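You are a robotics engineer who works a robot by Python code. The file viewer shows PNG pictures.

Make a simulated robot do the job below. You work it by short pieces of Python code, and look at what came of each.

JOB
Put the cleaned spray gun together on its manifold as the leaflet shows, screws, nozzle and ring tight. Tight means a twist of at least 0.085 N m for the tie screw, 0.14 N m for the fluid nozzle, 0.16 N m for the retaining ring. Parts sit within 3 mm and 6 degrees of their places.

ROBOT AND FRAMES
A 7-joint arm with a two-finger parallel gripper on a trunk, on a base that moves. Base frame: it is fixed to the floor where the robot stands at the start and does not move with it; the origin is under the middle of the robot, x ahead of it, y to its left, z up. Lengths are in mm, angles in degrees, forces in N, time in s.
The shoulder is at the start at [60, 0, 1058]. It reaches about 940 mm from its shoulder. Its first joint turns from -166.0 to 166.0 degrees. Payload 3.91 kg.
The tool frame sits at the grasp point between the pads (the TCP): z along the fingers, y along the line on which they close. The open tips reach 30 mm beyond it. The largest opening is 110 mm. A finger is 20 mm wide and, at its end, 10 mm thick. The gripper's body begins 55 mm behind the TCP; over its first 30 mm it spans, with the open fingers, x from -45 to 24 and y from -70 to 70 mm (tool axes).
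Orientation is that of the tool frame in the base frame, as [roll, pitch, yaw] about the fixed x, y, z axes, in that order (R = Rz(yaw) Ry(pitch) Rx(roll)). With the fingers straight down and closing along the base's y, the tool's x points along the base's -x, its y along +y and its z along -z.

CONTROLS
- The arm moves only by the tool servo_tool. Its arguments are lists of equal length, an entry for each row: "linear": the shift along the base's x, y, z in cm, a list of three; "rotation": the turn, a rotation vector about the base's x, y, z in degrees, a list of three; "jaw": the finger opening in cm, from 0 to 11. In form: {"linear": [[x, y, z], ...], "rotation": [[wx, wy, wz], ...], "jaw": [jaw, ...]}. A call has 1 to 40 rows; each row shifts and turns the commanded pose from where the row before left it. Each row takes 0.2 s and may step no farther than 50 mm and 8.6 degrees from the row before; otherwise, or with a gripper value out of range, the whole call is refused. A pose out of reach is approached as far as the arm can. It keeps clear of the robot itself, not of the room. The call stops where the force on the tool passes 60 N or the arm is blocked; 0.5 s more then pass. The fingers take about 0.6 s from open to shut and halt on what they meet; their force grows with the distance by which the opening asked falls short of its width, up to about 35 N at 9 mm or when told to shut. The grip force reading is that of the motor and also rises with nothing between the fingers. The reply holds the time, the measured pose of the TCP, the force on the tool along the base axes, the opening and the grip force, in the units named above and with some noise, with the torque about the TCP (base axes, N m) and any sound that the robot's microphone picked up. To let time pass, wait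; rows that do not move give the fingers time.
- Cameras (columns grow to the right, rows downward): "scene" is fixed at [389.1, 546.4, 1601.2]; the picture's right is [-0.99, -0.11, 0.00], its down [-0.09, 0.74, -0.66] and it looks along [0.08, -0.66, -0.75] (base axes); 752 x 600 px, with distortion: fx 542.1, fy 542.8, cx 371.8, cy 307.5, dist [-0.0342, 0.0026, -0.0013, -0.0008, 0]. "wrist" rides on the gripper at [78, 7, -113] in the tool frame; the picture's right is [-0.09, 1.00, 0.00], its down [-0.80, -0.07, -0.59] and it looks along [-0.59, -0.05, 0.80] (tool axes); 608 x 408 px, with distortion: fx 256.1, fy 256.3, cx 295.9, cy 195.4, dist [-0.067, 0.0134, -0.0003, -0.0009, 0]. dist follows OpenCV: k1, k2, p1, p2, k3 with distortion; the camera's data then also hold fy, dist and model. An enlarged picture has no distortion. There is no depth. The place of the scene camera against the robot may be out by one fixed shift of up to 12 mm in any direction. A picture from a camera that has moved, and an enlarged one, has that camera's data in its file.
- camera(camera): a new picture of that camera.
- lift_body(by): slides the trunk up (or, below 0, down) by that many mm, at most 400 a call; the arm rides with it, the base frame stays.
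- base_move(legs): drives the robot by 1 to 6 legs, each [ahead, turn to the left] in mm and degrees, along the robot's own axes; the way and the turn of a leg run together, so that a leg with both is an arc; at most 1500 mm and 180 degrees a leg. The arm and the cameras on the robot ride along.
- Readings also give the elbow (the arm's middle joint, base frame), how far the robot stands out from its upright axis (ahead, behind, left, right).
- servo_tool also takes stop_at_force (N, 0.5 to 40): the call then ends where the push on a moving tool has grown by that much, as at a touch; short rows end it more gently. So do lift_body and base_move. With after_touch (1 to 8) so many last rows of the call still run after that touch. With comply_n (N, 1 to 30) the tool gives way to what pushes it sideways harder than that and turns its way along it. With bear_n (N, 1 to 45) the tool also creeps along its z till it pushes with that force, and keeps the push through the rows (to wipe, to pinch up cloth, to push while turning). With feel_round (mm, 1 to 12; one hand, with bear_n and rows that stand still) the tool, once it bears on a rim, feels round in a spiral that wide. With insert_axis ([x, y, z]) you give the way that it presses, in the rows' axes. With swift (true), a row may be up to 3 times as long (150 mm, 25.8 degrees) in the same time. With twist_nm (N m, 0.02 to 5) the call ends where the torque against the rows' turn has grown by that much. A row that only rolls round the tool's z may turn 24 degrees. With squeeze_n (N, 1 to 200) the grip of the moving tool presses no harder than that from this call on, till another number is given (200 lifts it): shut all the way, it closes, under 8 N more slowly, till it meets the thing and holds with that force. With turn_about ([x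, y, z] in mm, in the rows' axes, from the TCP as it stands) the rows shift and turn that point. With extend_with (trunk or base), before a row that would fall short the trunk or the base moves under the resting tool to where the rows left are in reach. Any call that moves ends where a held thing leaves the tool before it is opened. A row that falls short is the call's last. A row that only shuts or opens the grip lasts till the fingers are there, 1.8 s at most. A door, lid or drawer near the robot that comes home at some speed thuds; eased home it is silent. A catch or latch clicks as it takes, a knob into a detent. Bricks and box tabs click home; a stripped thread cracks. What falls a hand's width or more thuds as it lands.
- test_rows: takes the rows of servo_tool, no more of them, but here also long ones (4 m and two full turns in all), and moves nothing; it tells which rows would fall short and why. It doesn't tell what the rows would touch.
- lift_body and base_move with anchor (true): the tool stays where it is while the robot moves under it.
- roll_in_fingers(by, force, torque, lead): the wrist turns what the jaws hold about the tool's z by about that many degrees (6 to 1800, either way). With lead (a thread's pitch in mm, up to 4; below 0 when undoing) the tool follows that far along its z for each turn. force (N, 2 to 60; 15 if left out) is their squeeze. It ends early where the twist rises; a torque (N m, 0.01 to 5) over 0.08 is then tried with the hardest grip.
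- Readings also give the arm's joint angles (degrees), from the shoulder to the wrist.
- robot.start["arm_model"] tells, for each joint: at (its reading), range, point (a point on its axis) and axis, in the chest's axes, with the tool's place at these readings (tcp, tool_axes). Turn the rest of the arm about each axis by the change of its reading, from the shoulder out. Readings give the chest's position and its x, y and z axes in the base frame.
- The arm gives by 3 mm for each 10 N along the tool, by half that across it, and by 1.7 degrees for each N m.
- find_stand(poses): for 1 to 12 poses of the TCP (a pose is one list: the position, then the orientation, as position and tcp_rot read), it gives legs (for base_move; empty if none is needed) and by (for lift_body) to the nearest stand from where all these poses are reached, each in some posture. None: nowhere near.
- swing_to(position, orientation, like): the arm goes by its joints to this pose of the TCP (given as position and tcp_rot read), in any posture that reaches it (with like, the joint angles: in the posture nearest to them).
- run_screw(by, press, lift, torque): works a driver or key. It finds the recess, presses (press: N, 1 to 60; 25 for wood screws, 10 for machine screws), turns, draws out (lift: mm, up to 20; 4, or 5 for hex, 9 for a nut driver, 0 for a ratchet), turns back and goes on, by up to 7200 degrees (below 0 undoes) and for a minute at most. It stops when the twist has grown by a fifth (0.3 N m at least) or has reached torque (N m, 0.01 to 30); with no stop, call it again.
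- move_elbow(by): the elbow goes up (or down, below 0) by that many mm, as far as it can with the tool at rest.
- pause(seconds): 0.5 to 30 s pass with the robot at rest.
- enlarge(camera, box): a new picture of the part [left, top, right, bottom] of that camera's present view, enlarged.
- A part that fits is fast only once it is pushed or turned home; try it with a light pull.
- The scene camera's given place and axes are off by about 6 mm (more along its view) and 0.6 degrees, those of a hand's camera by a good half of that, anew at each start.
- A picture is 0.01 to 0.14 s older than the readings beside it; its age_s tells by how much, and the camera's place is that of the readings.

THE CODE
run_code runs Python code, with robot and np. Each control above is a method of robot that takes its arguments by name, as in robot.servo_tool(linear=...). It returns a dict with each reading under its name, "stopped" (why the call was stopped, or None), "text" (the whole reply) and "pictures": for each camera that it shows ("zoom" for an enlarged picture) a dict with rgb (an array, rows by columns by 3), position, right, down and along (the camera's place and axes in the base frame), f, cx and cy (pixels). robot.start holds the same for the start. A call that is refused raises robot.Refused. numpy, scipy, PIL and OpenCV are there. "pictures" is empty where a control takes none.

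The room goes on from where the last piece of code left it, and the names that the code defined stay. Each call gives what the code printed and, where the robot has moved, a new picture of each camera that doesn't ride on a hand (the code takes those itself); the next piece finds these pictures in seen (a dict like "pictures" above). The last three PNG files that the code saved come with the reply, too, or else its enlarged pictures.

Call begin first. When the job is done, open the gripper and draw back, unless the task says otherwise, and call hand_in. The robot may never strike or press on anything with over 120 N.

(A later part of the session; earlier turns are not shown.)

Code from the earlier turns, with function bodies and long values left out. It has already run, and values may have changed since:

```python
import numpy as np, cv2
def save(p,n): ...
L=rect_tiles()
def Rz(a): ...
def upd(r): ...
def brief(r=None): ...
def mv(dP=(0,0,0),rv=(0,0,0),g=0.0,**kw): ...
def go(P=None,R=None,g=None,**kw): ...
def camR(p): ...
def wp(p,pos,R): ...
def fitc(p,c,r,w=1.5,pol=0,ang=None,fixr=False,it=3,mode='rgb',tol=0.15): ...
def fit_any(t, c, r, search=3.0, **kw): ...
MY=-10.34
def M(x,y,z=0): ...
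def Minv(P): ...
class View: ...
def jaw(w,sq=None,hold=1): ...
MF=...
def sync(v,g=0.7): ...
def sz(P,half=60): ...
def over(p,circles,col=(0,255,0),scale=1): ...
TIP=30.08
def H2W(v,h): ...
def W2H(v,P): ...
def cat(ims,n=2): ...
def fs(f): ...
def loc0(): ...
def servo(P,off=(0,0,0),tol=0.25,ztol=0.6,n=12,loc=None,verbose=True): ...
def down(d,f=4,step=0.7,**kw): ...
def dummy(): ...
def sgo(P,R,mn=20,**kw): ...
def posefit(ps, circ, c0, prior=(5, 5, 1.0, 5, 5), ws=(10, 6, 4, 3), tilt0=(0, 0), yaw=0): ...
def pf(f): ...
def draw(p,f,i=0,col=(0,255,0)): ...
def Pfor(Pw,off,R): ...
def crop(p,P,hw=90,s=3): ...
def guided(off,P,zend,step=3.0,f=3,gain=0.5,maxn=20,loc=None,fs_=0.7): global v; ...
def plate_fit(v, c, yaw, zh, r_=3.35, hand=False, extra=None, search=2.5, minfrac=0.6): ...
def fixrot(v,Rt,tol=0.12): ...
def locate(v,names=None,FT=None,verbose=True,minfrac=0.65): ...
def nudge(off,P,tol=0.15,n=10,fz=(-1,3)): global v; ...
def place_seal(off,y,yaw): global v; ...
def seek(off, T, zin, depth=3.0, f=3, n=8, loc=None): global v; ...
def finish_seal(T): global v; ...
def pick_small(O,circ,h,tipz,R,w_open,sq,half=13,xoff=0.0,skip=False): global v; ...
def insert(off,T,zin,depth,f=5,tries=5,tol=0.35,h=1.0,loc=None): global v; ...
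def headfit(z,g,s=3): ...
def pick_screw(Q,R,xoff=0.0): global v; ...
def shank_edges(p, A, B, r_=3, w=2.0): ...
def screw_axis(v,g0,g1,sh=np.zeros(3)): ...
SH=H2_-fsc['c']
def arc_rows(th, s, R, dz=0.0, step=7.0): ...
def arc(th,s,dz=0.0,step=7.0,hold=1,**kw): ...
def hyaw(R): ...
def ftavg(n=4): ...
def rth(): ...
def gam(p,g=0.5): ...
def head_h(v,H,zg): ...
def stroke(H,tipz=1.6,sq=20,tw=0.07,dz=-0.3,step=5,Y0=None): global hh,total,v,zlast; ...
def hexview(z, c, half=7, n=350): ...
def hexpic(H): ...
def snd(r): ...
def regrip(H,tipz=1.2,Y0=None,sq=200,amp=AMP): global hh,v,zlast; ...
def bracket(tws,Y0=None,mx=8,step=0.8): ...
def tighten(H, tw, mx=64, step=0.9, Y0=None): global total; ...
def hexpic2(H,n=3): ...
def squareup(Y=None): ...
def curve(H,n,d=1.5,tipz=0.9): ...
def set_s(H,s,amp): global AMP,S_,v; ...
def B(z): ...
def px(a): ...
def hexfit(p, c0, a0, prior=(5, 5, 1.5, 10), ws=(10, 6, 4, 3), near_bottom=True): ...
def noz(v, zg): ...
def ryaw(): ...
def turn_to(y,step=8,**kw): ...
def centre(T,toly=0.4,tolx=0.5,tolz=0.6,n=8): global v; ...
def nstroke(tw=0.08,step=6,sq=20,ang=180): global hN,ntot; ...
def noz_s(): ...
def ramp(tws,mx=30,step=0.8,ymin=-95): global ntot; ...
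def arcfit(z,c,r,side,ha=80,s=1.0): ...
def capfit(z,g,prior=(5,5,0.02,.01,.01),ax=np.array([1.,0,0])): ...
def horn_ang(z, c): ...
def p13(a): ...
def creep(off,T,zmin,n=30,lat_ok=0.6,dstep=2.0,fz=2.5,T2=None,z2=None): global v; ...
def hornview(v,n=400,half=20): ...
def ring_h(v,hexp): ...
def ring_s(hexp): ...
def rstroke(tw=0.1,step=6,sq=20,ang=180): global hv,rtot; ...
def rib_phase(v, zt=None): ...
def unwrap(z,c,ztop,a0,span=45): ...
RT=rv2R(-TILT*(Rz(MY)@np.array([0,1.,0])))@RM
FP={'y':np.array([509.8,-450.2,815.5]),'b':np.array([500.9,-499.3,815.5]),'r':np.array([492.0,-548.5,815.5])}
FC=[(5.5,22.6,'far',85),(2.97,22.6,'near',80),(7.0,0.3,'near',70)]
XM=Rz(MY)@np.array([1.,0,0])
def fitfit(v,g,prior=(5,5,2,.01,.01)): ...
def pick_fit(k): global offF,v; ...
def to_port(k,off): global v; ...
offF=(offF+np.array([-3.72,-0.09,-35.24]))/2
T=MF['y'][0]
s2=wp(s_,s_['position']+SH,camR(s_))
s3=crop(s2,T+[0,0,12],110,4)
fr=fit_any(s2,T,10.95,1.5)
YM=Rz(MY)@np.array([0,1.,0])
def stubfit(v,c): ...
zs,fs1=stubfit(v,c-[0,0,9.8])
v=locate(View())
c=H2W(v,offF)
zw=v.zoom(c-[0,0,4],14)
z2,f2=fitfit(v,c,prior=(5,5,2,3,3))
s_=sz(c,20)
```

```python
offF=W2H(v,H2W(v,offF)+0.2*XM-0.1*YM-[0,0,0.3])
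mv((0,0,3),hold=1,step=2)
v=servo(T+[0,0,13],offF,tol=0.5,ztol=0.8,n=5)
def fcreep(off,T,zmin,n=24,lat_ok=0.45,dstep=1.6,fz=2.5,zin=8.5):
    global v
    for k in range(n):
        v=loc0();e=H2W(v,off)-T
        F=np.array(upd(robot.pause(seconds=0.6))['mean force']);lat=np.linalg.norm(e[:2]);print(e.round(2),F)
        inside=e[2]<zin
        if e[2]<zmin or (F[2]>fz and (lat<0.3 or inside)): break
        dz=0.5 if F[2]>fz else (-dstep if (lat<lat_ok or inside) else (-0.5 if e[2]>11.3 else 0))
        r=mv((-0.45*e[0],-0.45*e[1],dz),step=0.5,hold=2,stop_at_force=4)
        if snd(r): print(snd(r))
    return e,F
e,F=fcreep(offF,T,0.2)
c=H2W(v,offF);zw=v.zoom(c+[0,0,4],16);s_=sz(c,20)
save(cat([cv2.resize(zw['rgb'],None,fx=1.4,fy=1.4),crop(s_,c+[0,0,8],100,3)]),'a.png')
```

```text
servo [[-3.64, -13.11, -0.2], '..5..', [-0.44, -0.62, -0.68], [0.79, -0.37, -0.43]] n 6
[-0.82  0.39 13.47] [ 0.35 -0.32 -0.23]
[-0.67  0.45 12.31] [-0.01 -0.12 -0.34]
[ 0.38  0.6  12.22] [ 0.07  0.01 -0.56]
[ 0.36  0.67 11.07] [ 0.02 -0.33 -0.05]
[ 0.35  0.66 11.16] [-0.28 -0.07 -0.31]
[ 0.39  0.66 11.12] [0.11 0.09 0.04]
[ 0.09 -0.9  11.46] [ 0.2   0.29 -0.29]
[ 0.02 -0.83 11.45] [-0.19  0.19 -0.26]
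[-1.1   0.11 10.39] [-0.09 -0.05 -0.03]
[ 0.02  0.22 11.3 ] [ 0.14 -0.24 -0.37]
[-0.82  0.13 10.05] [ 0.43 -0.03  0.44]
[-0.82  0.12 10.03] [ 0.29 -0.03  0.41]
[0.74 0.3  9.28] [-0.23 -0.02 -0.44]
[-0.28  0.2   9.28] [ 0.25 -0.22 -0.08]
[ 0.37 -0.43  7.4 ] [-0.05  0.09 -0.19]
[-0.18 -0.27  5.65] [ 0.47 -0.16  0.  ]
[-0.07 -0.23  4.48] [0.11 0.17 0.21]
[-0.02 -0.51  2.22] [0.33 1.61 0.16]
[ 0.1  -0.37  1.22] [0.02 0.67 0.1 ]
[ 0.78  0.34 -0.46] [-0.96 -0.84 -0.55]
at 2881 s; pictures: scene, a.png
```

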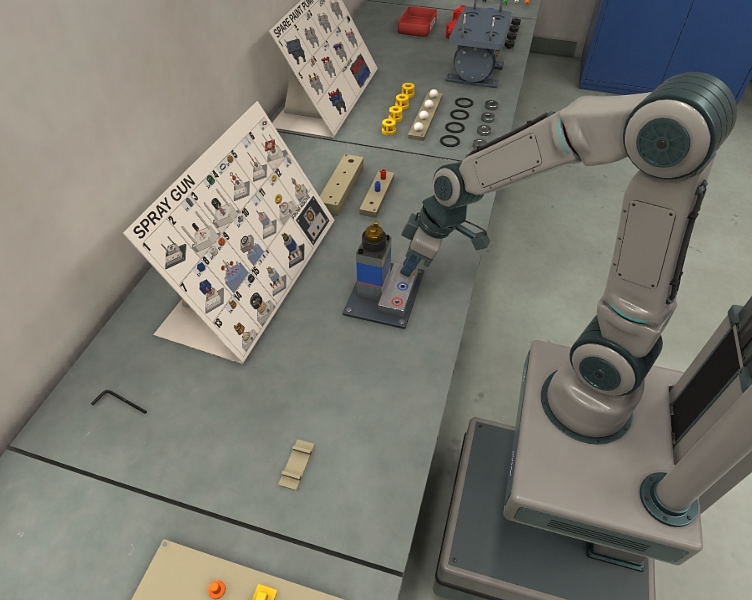

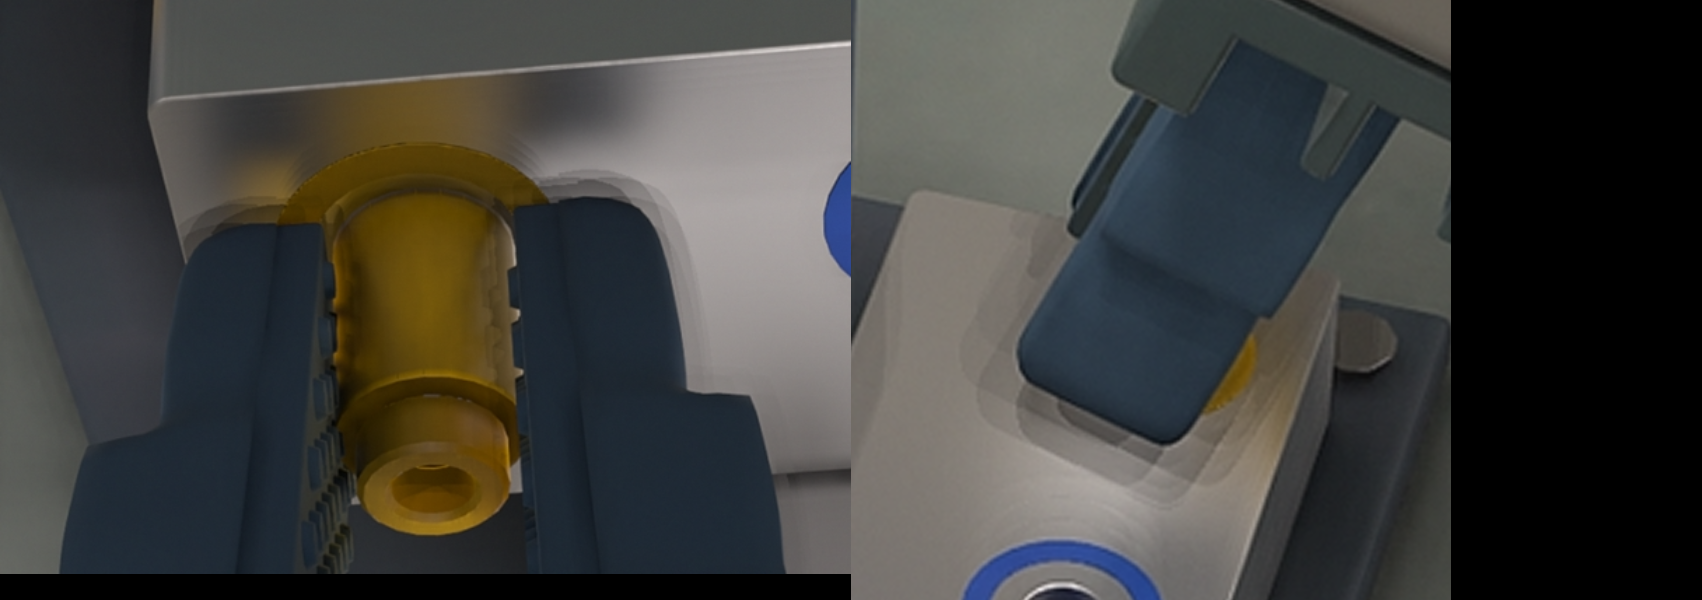

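```python
def press_home(off,T,fmax=10):
    global v
    for k in range(12):
        v=loc0();e=H2W(v,off)-T
        r=mv((-0.3*(e[0]-0.2),-0.3*e[1],-0.7),step=0.35,hold=3);F=r.get('mean force',r['force']);v=loc0();e=H2W(v,off)-T;print(' press',e.round(2),F,snd(r))
        if F[2]>fmax: break
    zb=e[2]
    for k in range(9):
        r=mv((0,0,0.9),step=0.45,hold=3);F=r.get('mean force',r['force']);v=loc0();e=H2W(v,off)-T;print(' pull',e.round(2),F,snd(r))
        if F[2]<-3 or e[2]>zb+1.6: break
    return zb,e,F
zb,e,F=press_home(offF,T)
c=H2W(v,offF);zw=v.zoom(c+[0,0,4],16);save(cv2.resize(zw['rgb'],None,fx=1.4,fy=1.4),'a.png')
```

```text
press [ 0.33 -0.06 -0.59] [1.17, -0.88, 2.5] ['heard: snap']
 press [ 0.31 -0.05 -0.55] [1.62, -0.87, 2.42] 
 press [ 0.31 -0.05 -0.56] [1.44, -1.37, 2.52] 
 press [ 0.33 -0.06 -0.58] [2.63, -2.01, 5.45] 
 press [ 0.33 -0.06 -0.59] [2.3, 0.1, 7.79] 
 press [ 0.31 -0.06 -0.57] [0.75, -1.5, 9.89] 
 press [ 0.33 -0.07 -0.59] [2.37, 0.43, 7.44] 
!! off [ 0.5 -0.4  5.3] None
 press [ 0.32 -0.07 -0.53] [2.41, 0.78, 12.24] 
 pull [ 0.33 -0.07 -0.52] [2.89, -1.47, 9.39] 
 pull [ 0.34 -0.06 -0.54] [2.57, -1.86, 7.09] 
 pull [ 0.35 -0.08 -0.61] [0.09, 0.0, 6.0] 
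 pull [ 0.34 -0.08 -0.58] [0.15, 1.99, 5.5] 
 pull [ 0.34 -0.07 -0.57] [0.26, 0.19, 2.53] 
 pull [ 0.32 -0.06 -0.58] [0.57, -0.12, 0.56] 
 pull [ 0.3  -0.06 -0.5 ] [-0.79, -0.11, -5.31]
at 2899 s; pictures: scene, a.png
```

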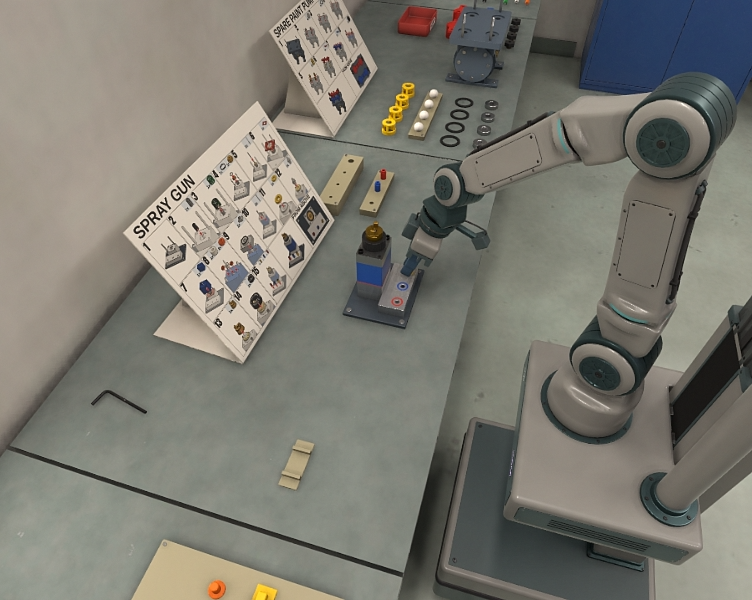

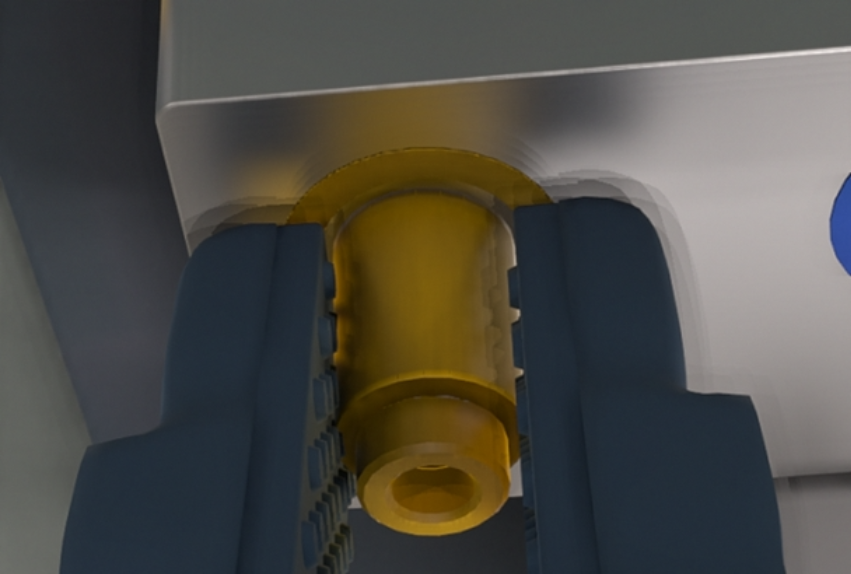

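```python
def release_fit(T):
    global v
    r=mv((0,0,-1.8),step=0.6,hold=3);print(r.get('mean force',r['force']),snd(r))
    v=loc0();h=W2H(v,T);print('true offset in hand',h.round(2))
    jaw(17,sq=200,hold=1);r=jaw(23,hold=2);print(snd(r))
    mv((0,0,28),step=4,hold=1,stop_at_force=6)
    v=locate(View());z,f=fitfit(v,T,prior=(5,5,2,3,3));print('seated fit',(Rz(MY).T@(f['c']-T)).round(2),pf(f))
    mv(-8*XM+[0,0,45],hold=1);return h,draw(z,f)
hY,imY=release_fit(T)
sgo(Pfor(M(-66,-130,70),(0,0,-TIP),RT),RT)
pick_fit('b')
```

```text
[-0.52, 0.13, 2.36] 
true offset in hand [ -4.48  -0.1  -33.75]

loc ['y', 'b', 'r', 'ra', 'rb', 'rc'] corr [ 0.19 -0.47 -0.29  0.02 -0.01  0.03] cost 3.1 M [-65.54 -41.14  40.47] tilt [ -3.72 -19.84   0.12]
seated fit [ 1.37 -0.18 -1.27] c=[ 412.37 -221.49  828.18] tilt=[-0.3 -0.1] frac=0.86 sd=0.32
[379.6, -304.4, 948.6] [29.7, 1.2, -9.1, 116.9, 17.3, 47.2, -48.6] {'hand_leaf': 275, 'hand_wall': 529, 'arm_leaf': 370, 'arm_wall': 576, 'fing_leaf': 238, 'fing_wall': 539, 'hand_tab': 192} [  94.  -46. 1273.] 
[492.5, -498.4, 893.2] [36.9, 36.5, -9.3, 75.1, 23.5, 55.8, -54.5] {'hand_leaf': 146, 'hand_wall': 383, 'arm_leaf': 235, 'arm_wall': 429, 'fing_leaf': 129, 'fing_wall': 393, 'hand_tab': 137} [ 233. -204. 1177.] 
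c=[ 500.52 -499.54  814.97] tilt=[0. 0.] frac=0.84 sd=0.48
1 [-0.51  0.07  0.88] c=[ 501.03 -499.45  815.42] tilt=[0. 0.] frac=0.8 sd=0.55
t=2915.0 P=[493.9, -498.5, 848.7] rot=[180.0, 20.2, 169.5] F=[-0.2, 0.26, 0.61] T=[-0.01, -0.03, 0.02] w=13.0 g=25.8 J=[37.4, 38.7, -8.1, 78.6, 24.6, 50.3, -56.6]  ["joints allow a turn about the tool's z of: [250.0, -160.0]"]
t=2918.6 P=[494.6, -498.2, 868.3] rot=[180.0, 20.2, 169.5] F=[0.05, -0.41, -0.07] T=[0.02, 0.04, 0.01] w=13.0 g=26.3 J=[37.2, 37.7, -8.5, 77.1, 23.9, 52.7, -55.4]  ["joints allow a turn about the tool's z of: [250.0, -160.0]"]
held c=[ 501.47 -499.67  834.61] tilt=[-0.4  0.2] frac=0.81 sd=0.49 [ -4.39  -0.3  -33.92] before [ -4.11  -0.03 -34.02]
at 2919 s; pictures: scene, a.png
```

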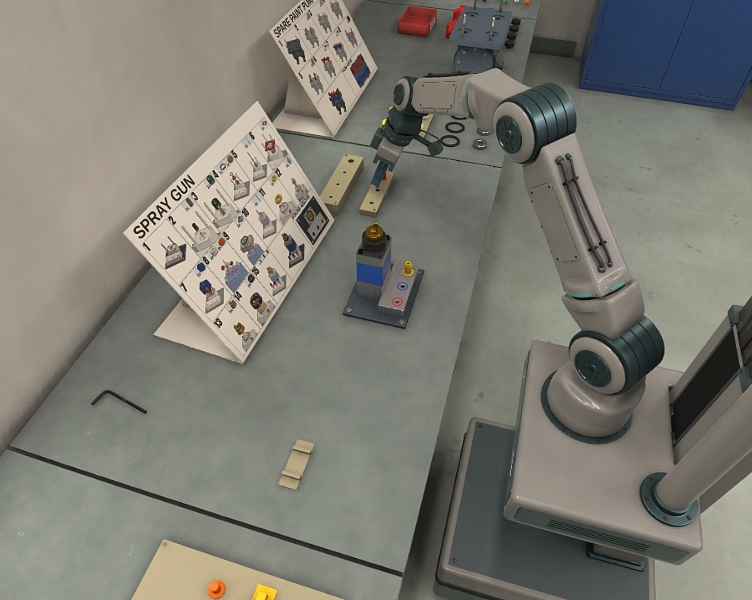

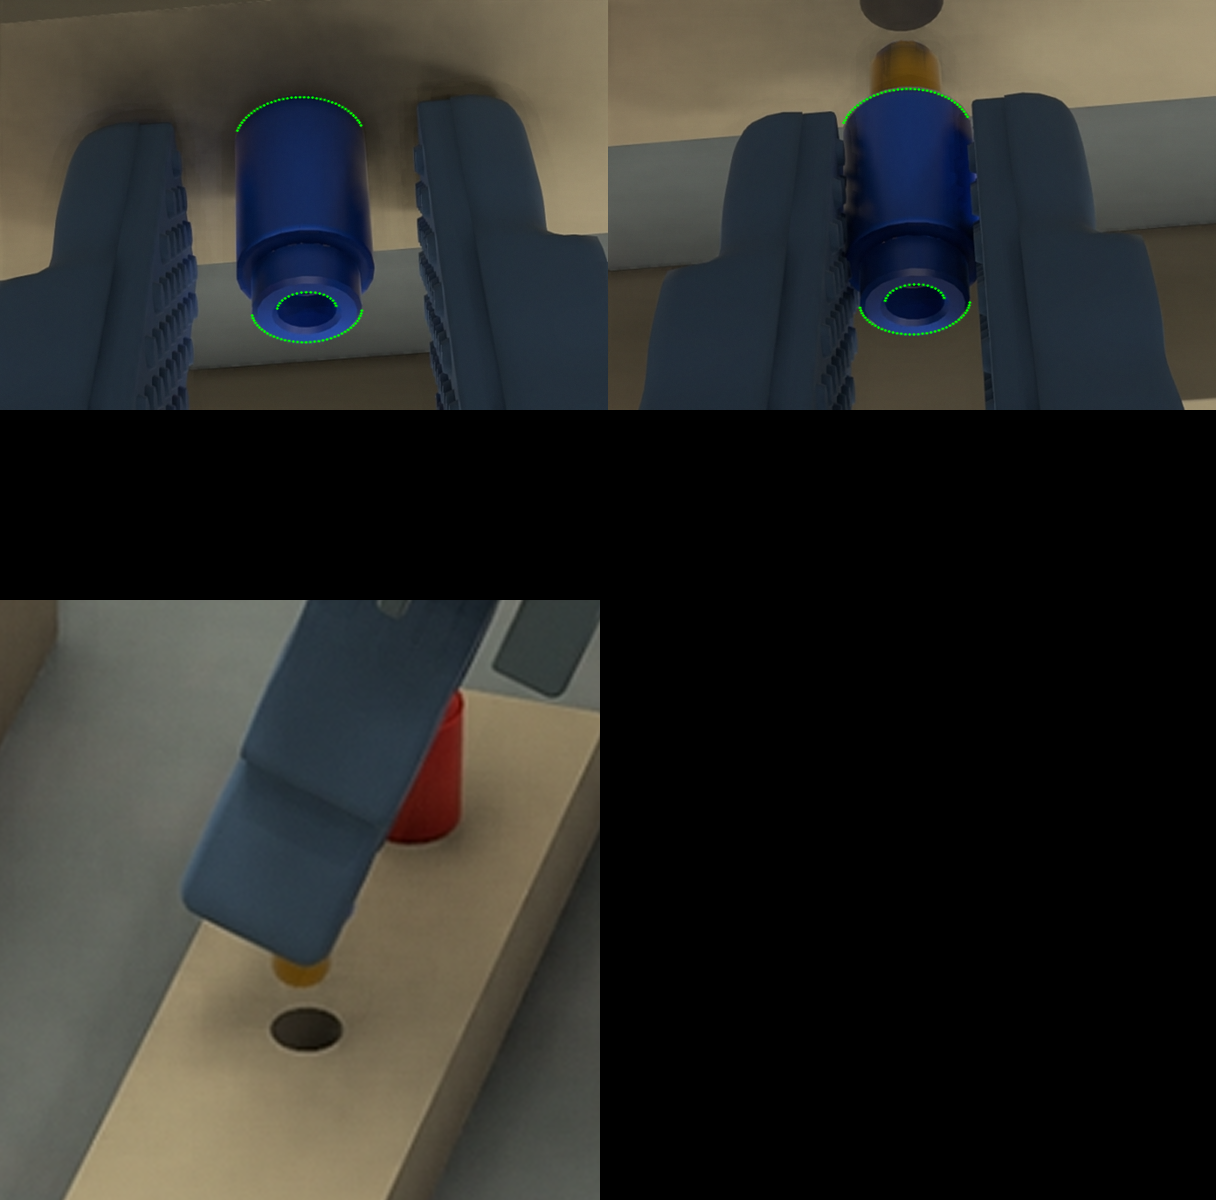

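```python
offF=np.array([-4.45,-0.2,-33.8]);T=MF['b'][0]
v=to_port('b',offF)
c=H2W(v,offF);zs,fs1=stubfit(v,c-[0,0,9.8]);print(fs(fs1),(Rz(MY).T@(fs1['c']-c)).round(2))
v=servo(T+[0,0,13],offF,tol=0.5,ztol=0.8,n=5)
e,F=fcreep(offF,T,0.6,n=30)
c=H2W(v,offF);zw=v.zoom(c+[0,0,4],16);s_=sz(c,50)
save(cat([cv2.resize(zw['rgb'],None,fx=1.4,fy=1.4),s_]),'a.png')
```

```text
[380.4, -304.6, 944.2] [30.1, 1.7, -8.5, 117.3, 17.6, 46.3, -48.8] {'hand_leaf': 272, 'hand_wall': 528, 'arm_leaf': 365, 'arm_wall': 574, 'fing_leaf': 235, 'fing_wall': 538, 'hand_tab': 188} [  97.  -48. 1272.] 
[405.5, -179.0, 930.4] [21.3, -6.3, 2.1, 128.2, 10.5, 39.2, -26.0] {'hand_leaf': 271, 'hand_wall': 526, 'arm_leaf': 364, 'arm_wall': 571, 'fing_leaf': 234, 'fing_wall': 536, 'hand_tab': 174} [  61.   -9. 1275.] 
loc ['y', 'b', 'r', 'ra', 'rb', 'rc', 'rd'] corr [ 0.32  0.03 -0.07 -0.02 -0.04 -0.04] cost 3.5 M [-70.62  -0.51  79.89] tilt [ -3.67 -19.91  -0.15]
[0.05 0.24 0.15]
servo [[4.88, -0.38, -41.63], [-0.09, -0.13, -0.67]] n 7
loc ['y', 'b', 'r', 'ra', 'rb', 'rc', 'rd'] corr [-0.13 -0.12 -0.24  0.06 -0.07  0.  ] cost 4.1 M [-65.34   0.27  38.06] tilt [ -3.61 -19.84  -0.15]
c=[ 418.07 -179.41  844.33] r=3.42 frac=0.93 sd=0.09 [-0.67  0.08 -9.8 ]
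servo [[-0.11, -0.1, -11.68], [0.98, -1.19, -0.06], [0.0, -0.13, 0.27]] n 7
[-0.03  0.14 12.75] [0.24 0.02 0.16]
[-0.58  0.04  9.89] [-0.15  0.13 -0.01]
[0.39 0.22 9.75] [-0.11 -0.31 -0.1 ]
[0.33 0.21 8.68] [-0.11 -0.2   0.11]
[0.28 0.18 7.61] [-0.33 -0.42 -0.41]
[0.24 0.18 5.96] [-0.2  -0.47 -0.03]
[0.24 0.19 4.34] [-0.19 -0.21  0.  ]
[0.23 0.19 3.28] [-0.21 -0.53  0.02]
[-0.4  -0.37  1.24] [0.44 1.15 0.25]
[-0.4  -0.33 -0.09] [ 0.05 -0.26  0.7 ]
at 2947 s; pictures: scene, a.png
```

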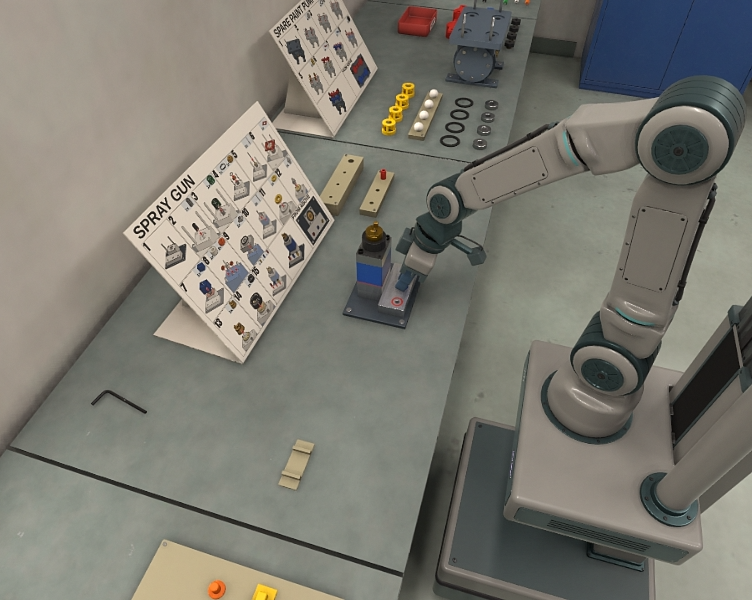

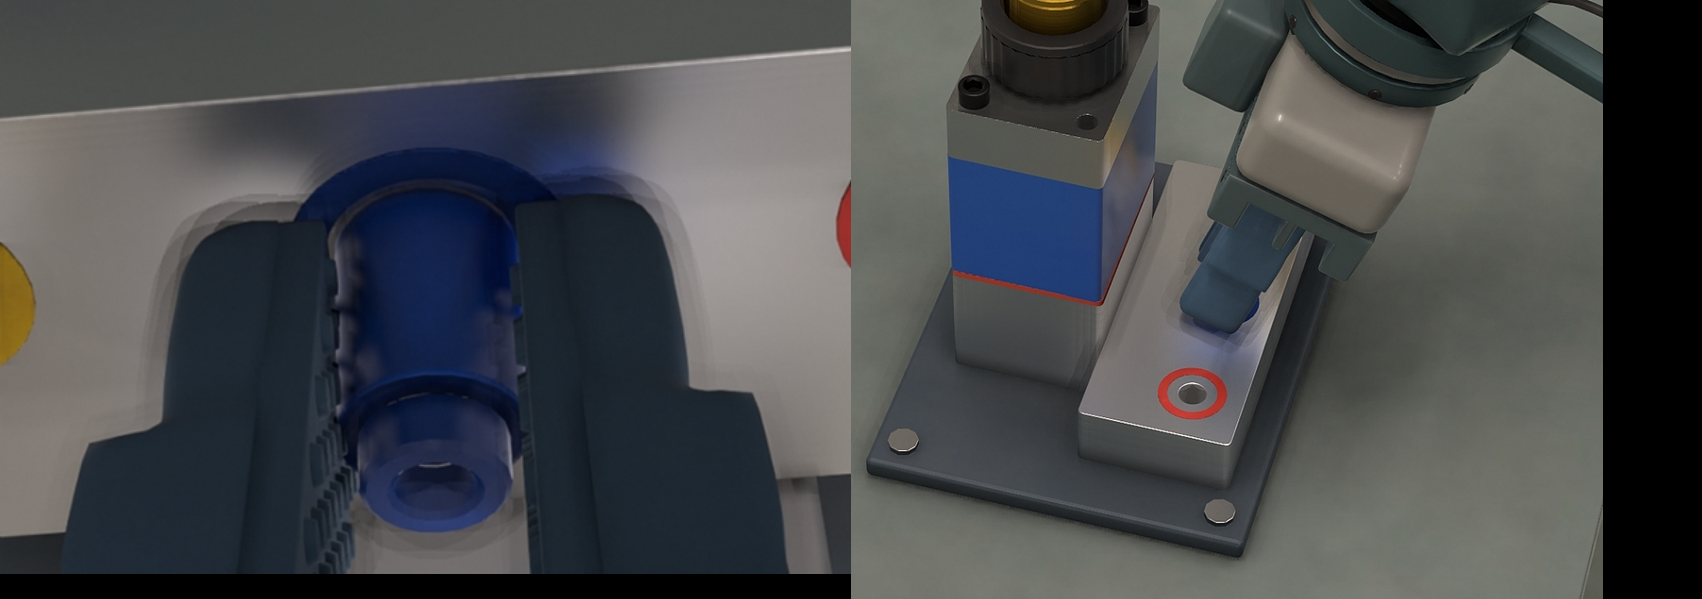

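```python
def press_home(off,T,fmax=6.5):
    global v
    heard=[]
    for k in range(12):
        v=loc0();e=H2W(v,off)-T
        r=mv((-0.3*e[0],-0.3*e[1],-0.7),step=0.35,hold=3);F=r.get('mean force',r['force']);v=loc0();e=H2W(v,off)-T;print(' press',e.round(2),F,snd(r));heard+=list(snd(r))
        if F[2]>(fmax if heard else 11): break
    zb=e[2]
    for k in range(10):
        r=mv((0,0,0.8),step=0.4,hold=3);F=r.get('mean force',r['force']);v=loc0();e=H2W(v,off)-T;print(' pull',e.round(2),F,snd(r))
        if F[2]<-2.5 or e[2]>zb+1.6: break
    return zb,e,F
zb,e,F=press_home(offF,T)
c=H2W(v,offF);zw=v.zoom(c+[0,0,4],16);save(cv2.resize(zw['rgb'],None,fx=1.4,fy=1.4),'a.png')
```

```text
press [-0.36 -0.31 -0.15] [-0.28, 0.06, 2.7] 
 press [-0.11 -0.07  0.05] [-2.13, 0.25, 3.62] ['heard: snap']
 press [-0.11 -0.07  0.03] [-0.61, -1.91, 5.03] 
 press [-0.12 -0.07  0.03] [-0.41, -0.05, 5.06] 
 press [-0.12 -0.07  0.02] [-0.91, -1.74, 7.8] 
 pull [-0.11 -0.07  0.02] [-0.28, -2.4, 4.52] 
 pull [-0.11 -0.09  0.02] [0.09, -1.07, 4.83] 
 pull [-0.14 -0.08  0.02] [-0.26, -0.28, 2.76] 
 pull [-0.15 -0.06  0.05] [-2.56, -0.16, 0.07] 
 pull [-0.13 -0.08  0.02] [-2.96, -0.69, 0.27] 
 pull [-0.18 -0.09  0.04] [-2.89, -0.73, -2.27] 
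 pull [-0.16 -0.08  0.04] [-2.7, -0.51, -2.33] 
 pull [-0.18 -0.07  0.06] [-2.88, -0.84, -8.13]
at 2962 s; pictures: scene, a.png
```

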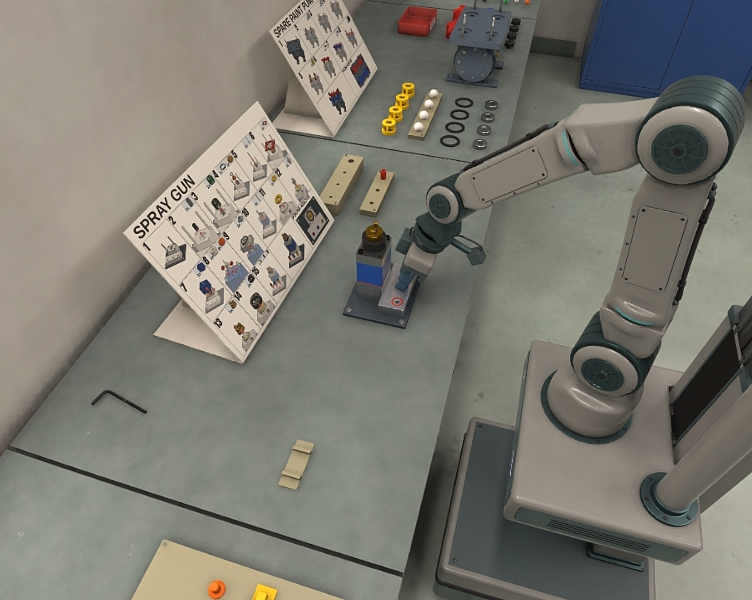

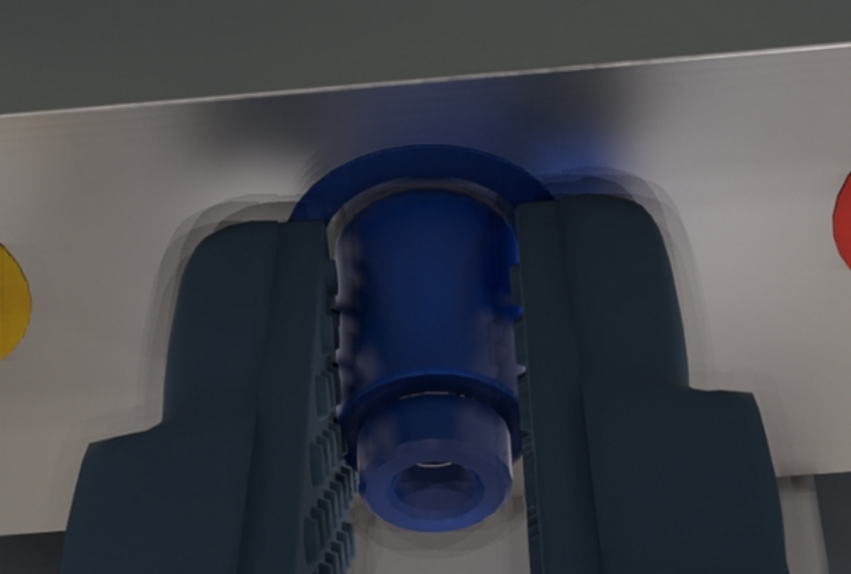

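```python
mv((0,0,-0.8),hold=1)
hB,imB=release_fit(T)
sgo(Pfor(M(-66,-130,70),(0,0,-TIP),RT),RT)
pick_fit('r')
```

```text
[-1.49, -0.12, -3.47] 
true offset in hand [ -4.32  -0.11 -33.93]

loc ['y', 'b', 'r', 'ra', 'rb', 'rc', 'rd'] corr [-0.22  0.25  0.02  0.03  0.15 -0.04] cost 4.5 M [-65.59  -0.37  41.37] tilt [ -3.64 -19.4   -0.13]
seated fit [ 0.92 -0.07 -0.92] c=[ 419.5  -179.95  828.52] tilt=[ 0.  -0.1] frac=0.91 sd=0.35
[376.2, -304.6, 949.1] [28.1, 1.3, -11.0, 116.8, 17.2, 47.7, -48.9] {'hand_leaf': 278, 'hand_wall': 532, 'arm_leaf': 370, 'arm_wall': 577, 'fing_leaf': 241, 'fing_wall': 543, 'hand_tab': 193} [  95.  -46. 1273.] 
[483.0, -549.9, 895.6] [40.1, 42.9, -11.3, 63.4, 25.1, 62.5, -56.9] {'hand_leaf': 172, 'hand_wall': 383, 'arm_leaf': 261, 'arm_wall': 428, 'fing_leaf': 173, 'fing_wall': 394, 'hand_tab': 140} [ 240. -237. 1147.] 
c=[ 491.64 -548.72  816.25] tilt=[0. 0.] frac=0.93 sd=0.44
1 [-0.13  0.02 -0.4 ] c=[ 492.16 -548.67  815.3 ] tilt=[-0. -0.] frac=0.82 sd=0.54
t=2979.6 P=[483.6, -547.1, 850.3] rot=[-180.0, 19.9, 169.7] F=[0.16, -0.03, 0.17] T=[-0.01, -0.05, -0.01] w=12.7 g=25.5 J=[40.2, 44.6, -10.2, 67.7, 25.9, 56.7, -58.8]  ["joints allow a turn about the tool's z of: [250.0, -150.0]"]
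t=2983.2 P=[484.9, -546.9, 867.7] rot=[-180.0, 19.9, 169.7] F=[-0.37, 0.22, 0.2] T=[0.0, 0.02, 0.02] w=12.7 g=25.2 J=[40.1, 43.7, -10.5, 66.5, 25.4, 58.7, -57.9]  ["joints allow a turn about the tool's z of: [250.0, -150.0]"]
held c=[ 491.73 -549.25  833.52] tilt=[-0.2  0. ] frac=0.87 sd=0.5 [ -4.13  -0.17 -34.49] before [ -4.18  -0.08 -35.37]
at 2983 s; pictures: scene, a.png
```

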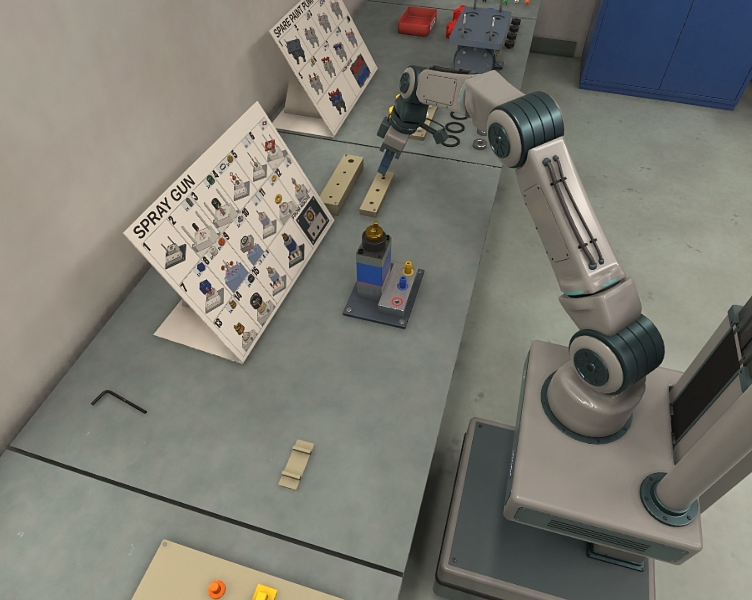

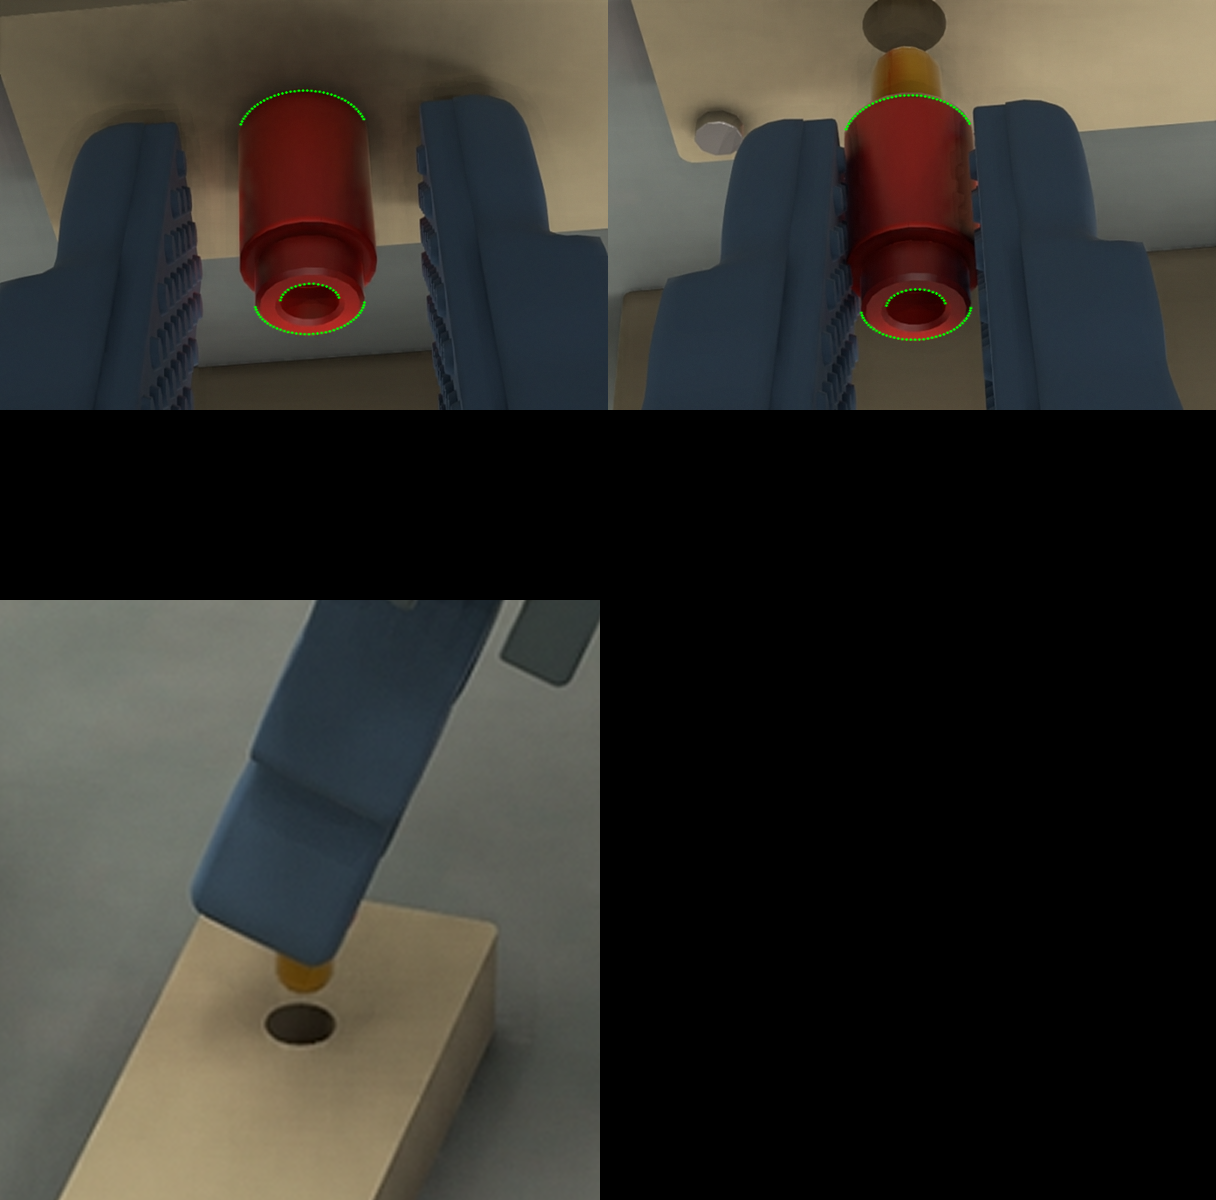

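```python
offF=np.array([-4.1,-0.12,-34.55]);T=MF['r'][0]
v=to_port('r',offF)
c=H2W(v,offF);zs,fs1=stubfit(v,c-[0,0,9.8]);print(fs(fs1),(Rz(MY).T@(fs1['c']-c)).round(2))
v=servo(T+[0,0,13],offF,tol=0.5,ztol=0.8,n=5)
e,F=fcreep(offF,T,0.6,n=30)
c=H2W(v,offF);zw=v.zoom(c+[0,0,4],16);s_=sz(c,50)
save(cat([cv2.resize(zw['rgb'],None,fx=1.4,fy=1.4),s_]),'a.png')
```

```text
[378.7, -300.9, 942.5] [28.9, 1.2, -9.4, 117.9, 17.2, 46.3, -48.5] {'hand_leaf': 273, 'hand_wall': 530, 'arm_leaf': 367, 'arm_wall': 576, 'fing_leaf': 237, 'fing_wall': 541, 'hand_tab': 187} [  95.  -45. 1273.] 
[412.1, -134.6, 928.6] [17.9, -8.1, 6.0, 130.1, 7.7, 38.8, -16.9] {'hand_leaf': 273, 'hand_wall': 527, 'arm_leaf': 367, 'arm_wall': 572, 'fing_leaf': 237, 'fing_wall': 538, 'hand_tab': 173} [  51.   -1. 1275.] 
loc ['y', 'b', 'r', 'rb', 'rc', 'rd'] corr [-0.06 -0.34 -0.06  0.07  0.02 -0.02] cost 2.9 M [-72.71  42.76  79.  ] tilt [ -3.51 -19.54  -0.04]
[-0.09 -0.14  0.02]
servo [[6.75, -1.05, -40.99], [0.3, 0.29, 0.74]] n 6
loc ['y', 'b', 'r', 'rb', 'rc', 'rd'] corr [-0.53  0.23 -0.43  0.1   0.02  0.03] cost 3.4 M [-66.06  41.7   37.22] tilt [ -3.45 -19.54  -0.04]
c=[ 425.34 -138.53  842.86] r=3.62 frac=0.78 sd=0.07 [-0.52  0.03 -9.8 ]
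servo [[0.3, 0.29, -10.21], [0.31, -0.96, -0.16], [0.24, -0.87, -0.39], [0.03, 0.17, -0.22]] n 6
[-0.04 -0.16 13.22] [ 0.11 -0.04  0.17]
[ 0.06 -1.05 12.12] [ 0.03 -0.14 -0.03]
[ 0.04 -0.98 11.01] [-0.1   0.07  0.21]
[ 0.03 -0.96 11.11] [-0.15  0.1  -0.13]
[-0.05  0.11 11.  ] [ 0.25 -0.21 -0.29]
[ 0.88 -0.75 10.05] [-0.25  0.16  0.34]
[ 1.06  0.72 10.09] [ 0.22 -0.54  0.52]
[-0.13  0.43  9.04] [-0.32 -0.17  0.13]
[ 0.09 -0.35  7.72] [-0.34  0.24 -0.43]
[0.39 0.59 6.79] [-0.43 -2.44  0.68]
[0.28 0.38 4.46] [ 0.38 -0.67  0.  ]
[ 0.45 -0.04  2.29] [-0.09  0.26 -0.05]
[-0.3  -0.07  0.1 ] [ 0.64 -0.02  0.13]
at 3017 s; pictures: scene, a.png
```

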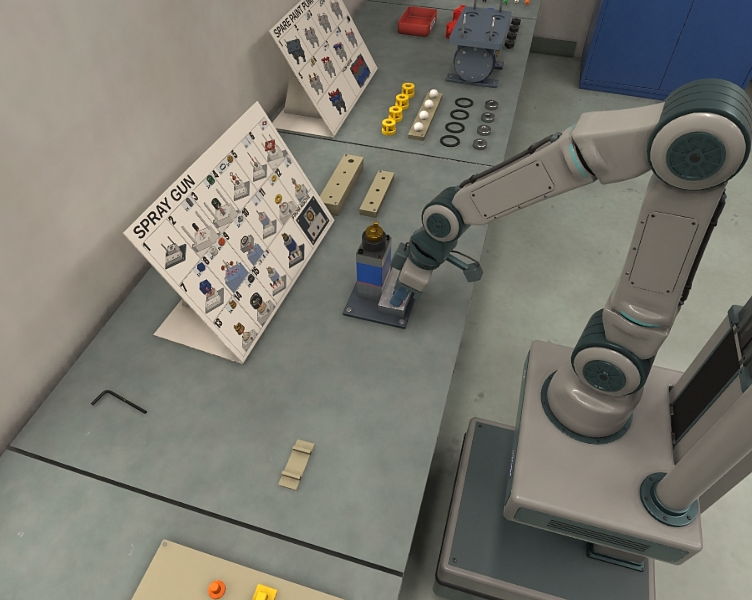

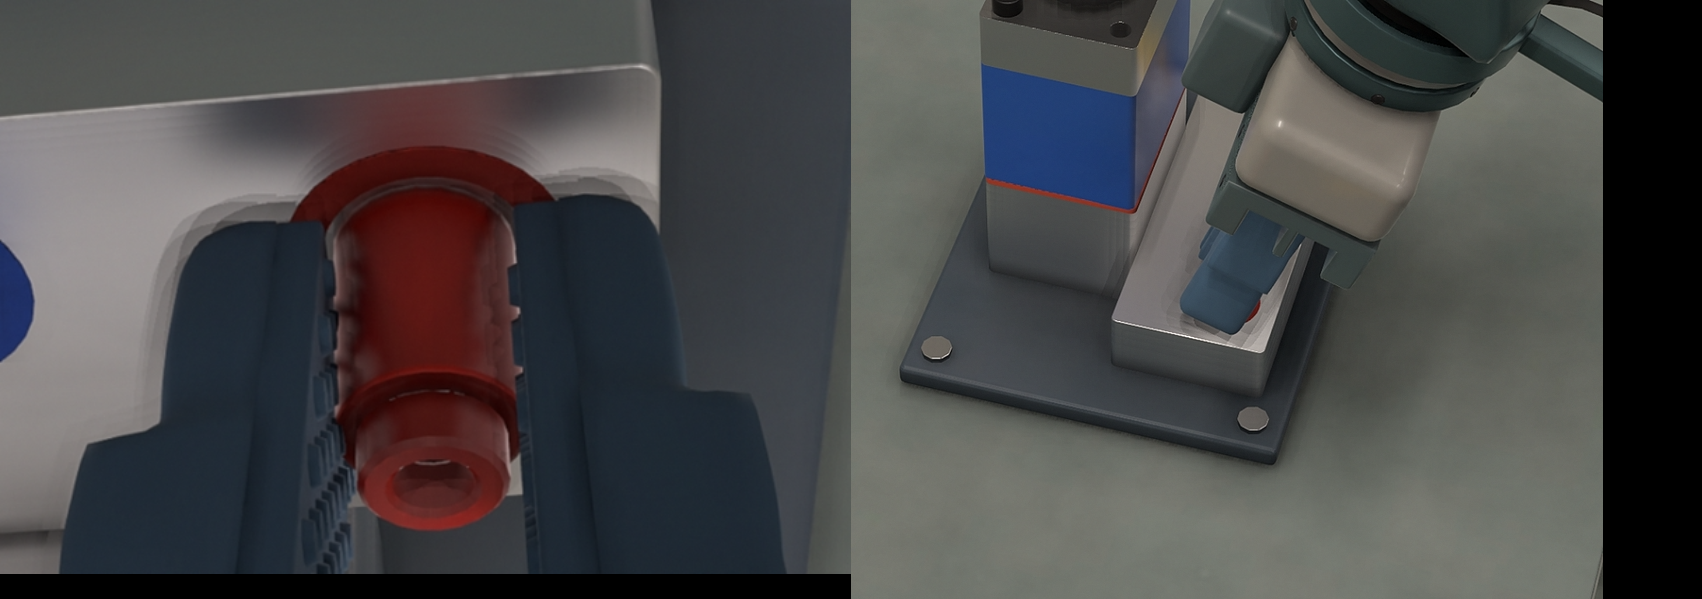

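```python
zb,e,F=press_home(offF,T)
if F[2]<-2.4 and e[2]<zb+0.5:
    hR,imR=release_fit(T)
    s_=sz(M(-30,0,30),75);v=locate(View());save(cat([s_,v.zoom(M(-58,0,-10),60)]),'a.png')
else: dummy()
```

```text
press [-0.14  0.34  0.39] [0.09, -0.32, 0.14] 
 press [-0.14  0.32  0.37] [0.34, -0.23, 0.03] 
 press [ 0.14  0.   -0.05] [0.54, -0.57, 1.9] ['heard: snap']
 press [ 0.13  0.   -0.05] [0.54, -0.72, 3.52] 
 press [ 0.15  0.02 -0.08] [1.18, -2.59, 3.27] 
 press [ 0.14  0.01 -0.06] [0.45, -0.95, 5.62] 
 press [ 0.12  0.01 -0.03] [0.19, -0.31, 7.84] 
 pull [ 0.17 -0.   -0.1 ] [3.12, -0.07, 8.11] 
 pull [ 0.17 -0.   -0.1 ] [0.71, -0.2, 5.23] 
 pull [ 0.14 -0.   -0.07] [2.75, -0.22, 0.12] 
 pull [ 0.14 -0.   -0.07] [5.86, -0.06, 0.48] 
 pull [ 0.12  0.   -0.06] [5.79, -0.23, -1.74] 
 pull [ 0.12  0.02 -0.03] [3.48, -0.18, -4.71] 
[-0.31, 2.3, 0.42] 
true offset in hand [ -4.21  -0.14 -34.41]

loc ['y', 'b', 'r', 'rb', 'rc', 'rd'] corr [ 0.15 -0.2  -0.51  0.11  0.05 -0.04] cost 3.2 M [-65.57  41.91  41.86] tilt [ -3.39 -19.52  -0.01]
seated fit [ 0.91 -0.05 -0.89] c=[ 427.03 -138.57  828.55] tilt=[-0.  -0.1] frac=0.94 sd=0.33
loc ['y', 'b', 'r', 'rb', 'rc', 'rd', 'g1'] corr [-0.27 -0.5   0.06  0.09 -0.   -0.02] cost 4.5 M [-74.04  41.8   86.83] tilt [ -3.37 -19.53   0.03]
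at 3039 s; pictures: scene, a.png
```

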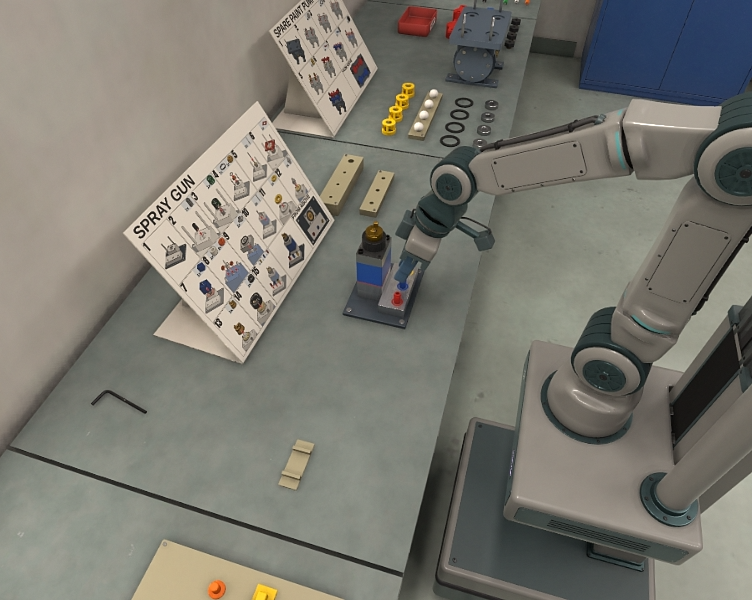

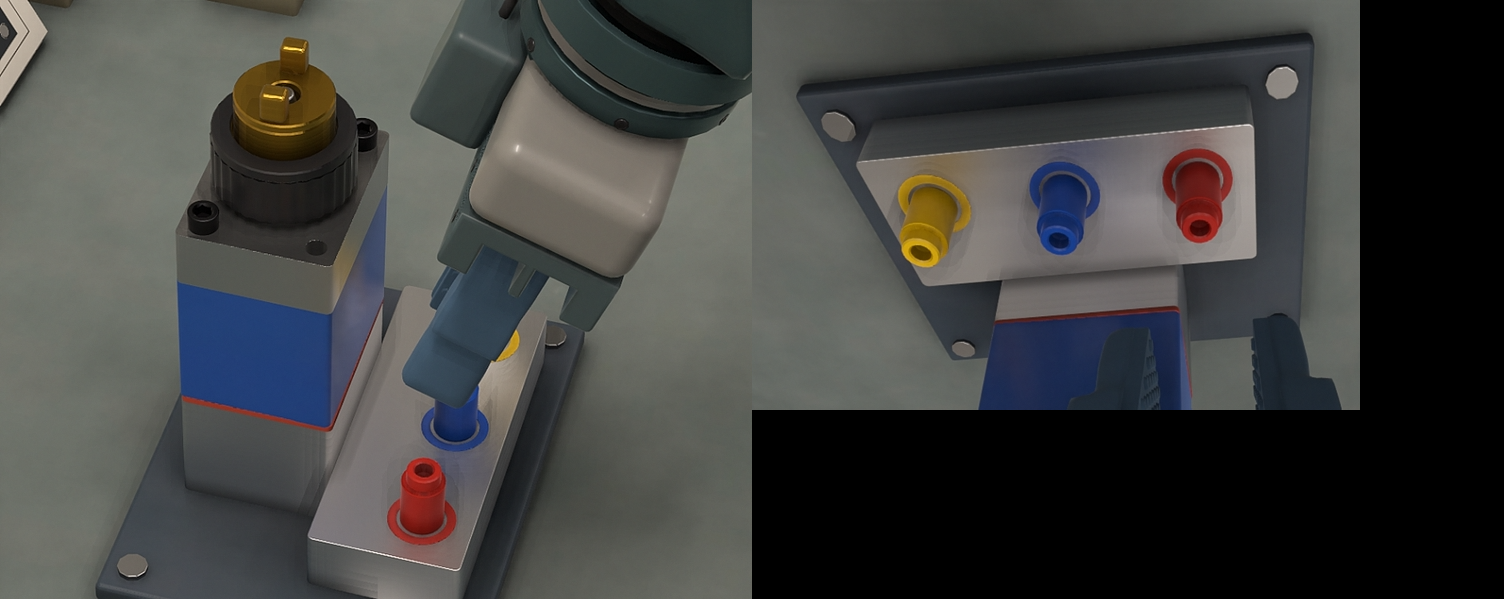

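```python
mv(-25*XM+[0,0,50],hold=1)
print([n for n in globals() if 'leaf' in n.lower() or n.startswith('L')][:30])
a=L[1130:1630,1200:1740];b=L[1130:1630,820:1170];c_=L[1130:1630,430:800]
save(cv2.resize(np.hstack([c_,b,a]),None,fx=1.5,fy=1.5,interpolation=cv2.INTER_CUBIC),'a.png')
save(cv2.resize(L[1150:1350,1380:1600],None,fx=5,fy=5,interpolation=cv2.INTER_CUBIC),'b.png')
```

```text
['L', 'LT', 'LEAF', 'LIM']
at 3040 s; pictures: scene, a.png, b.png
```

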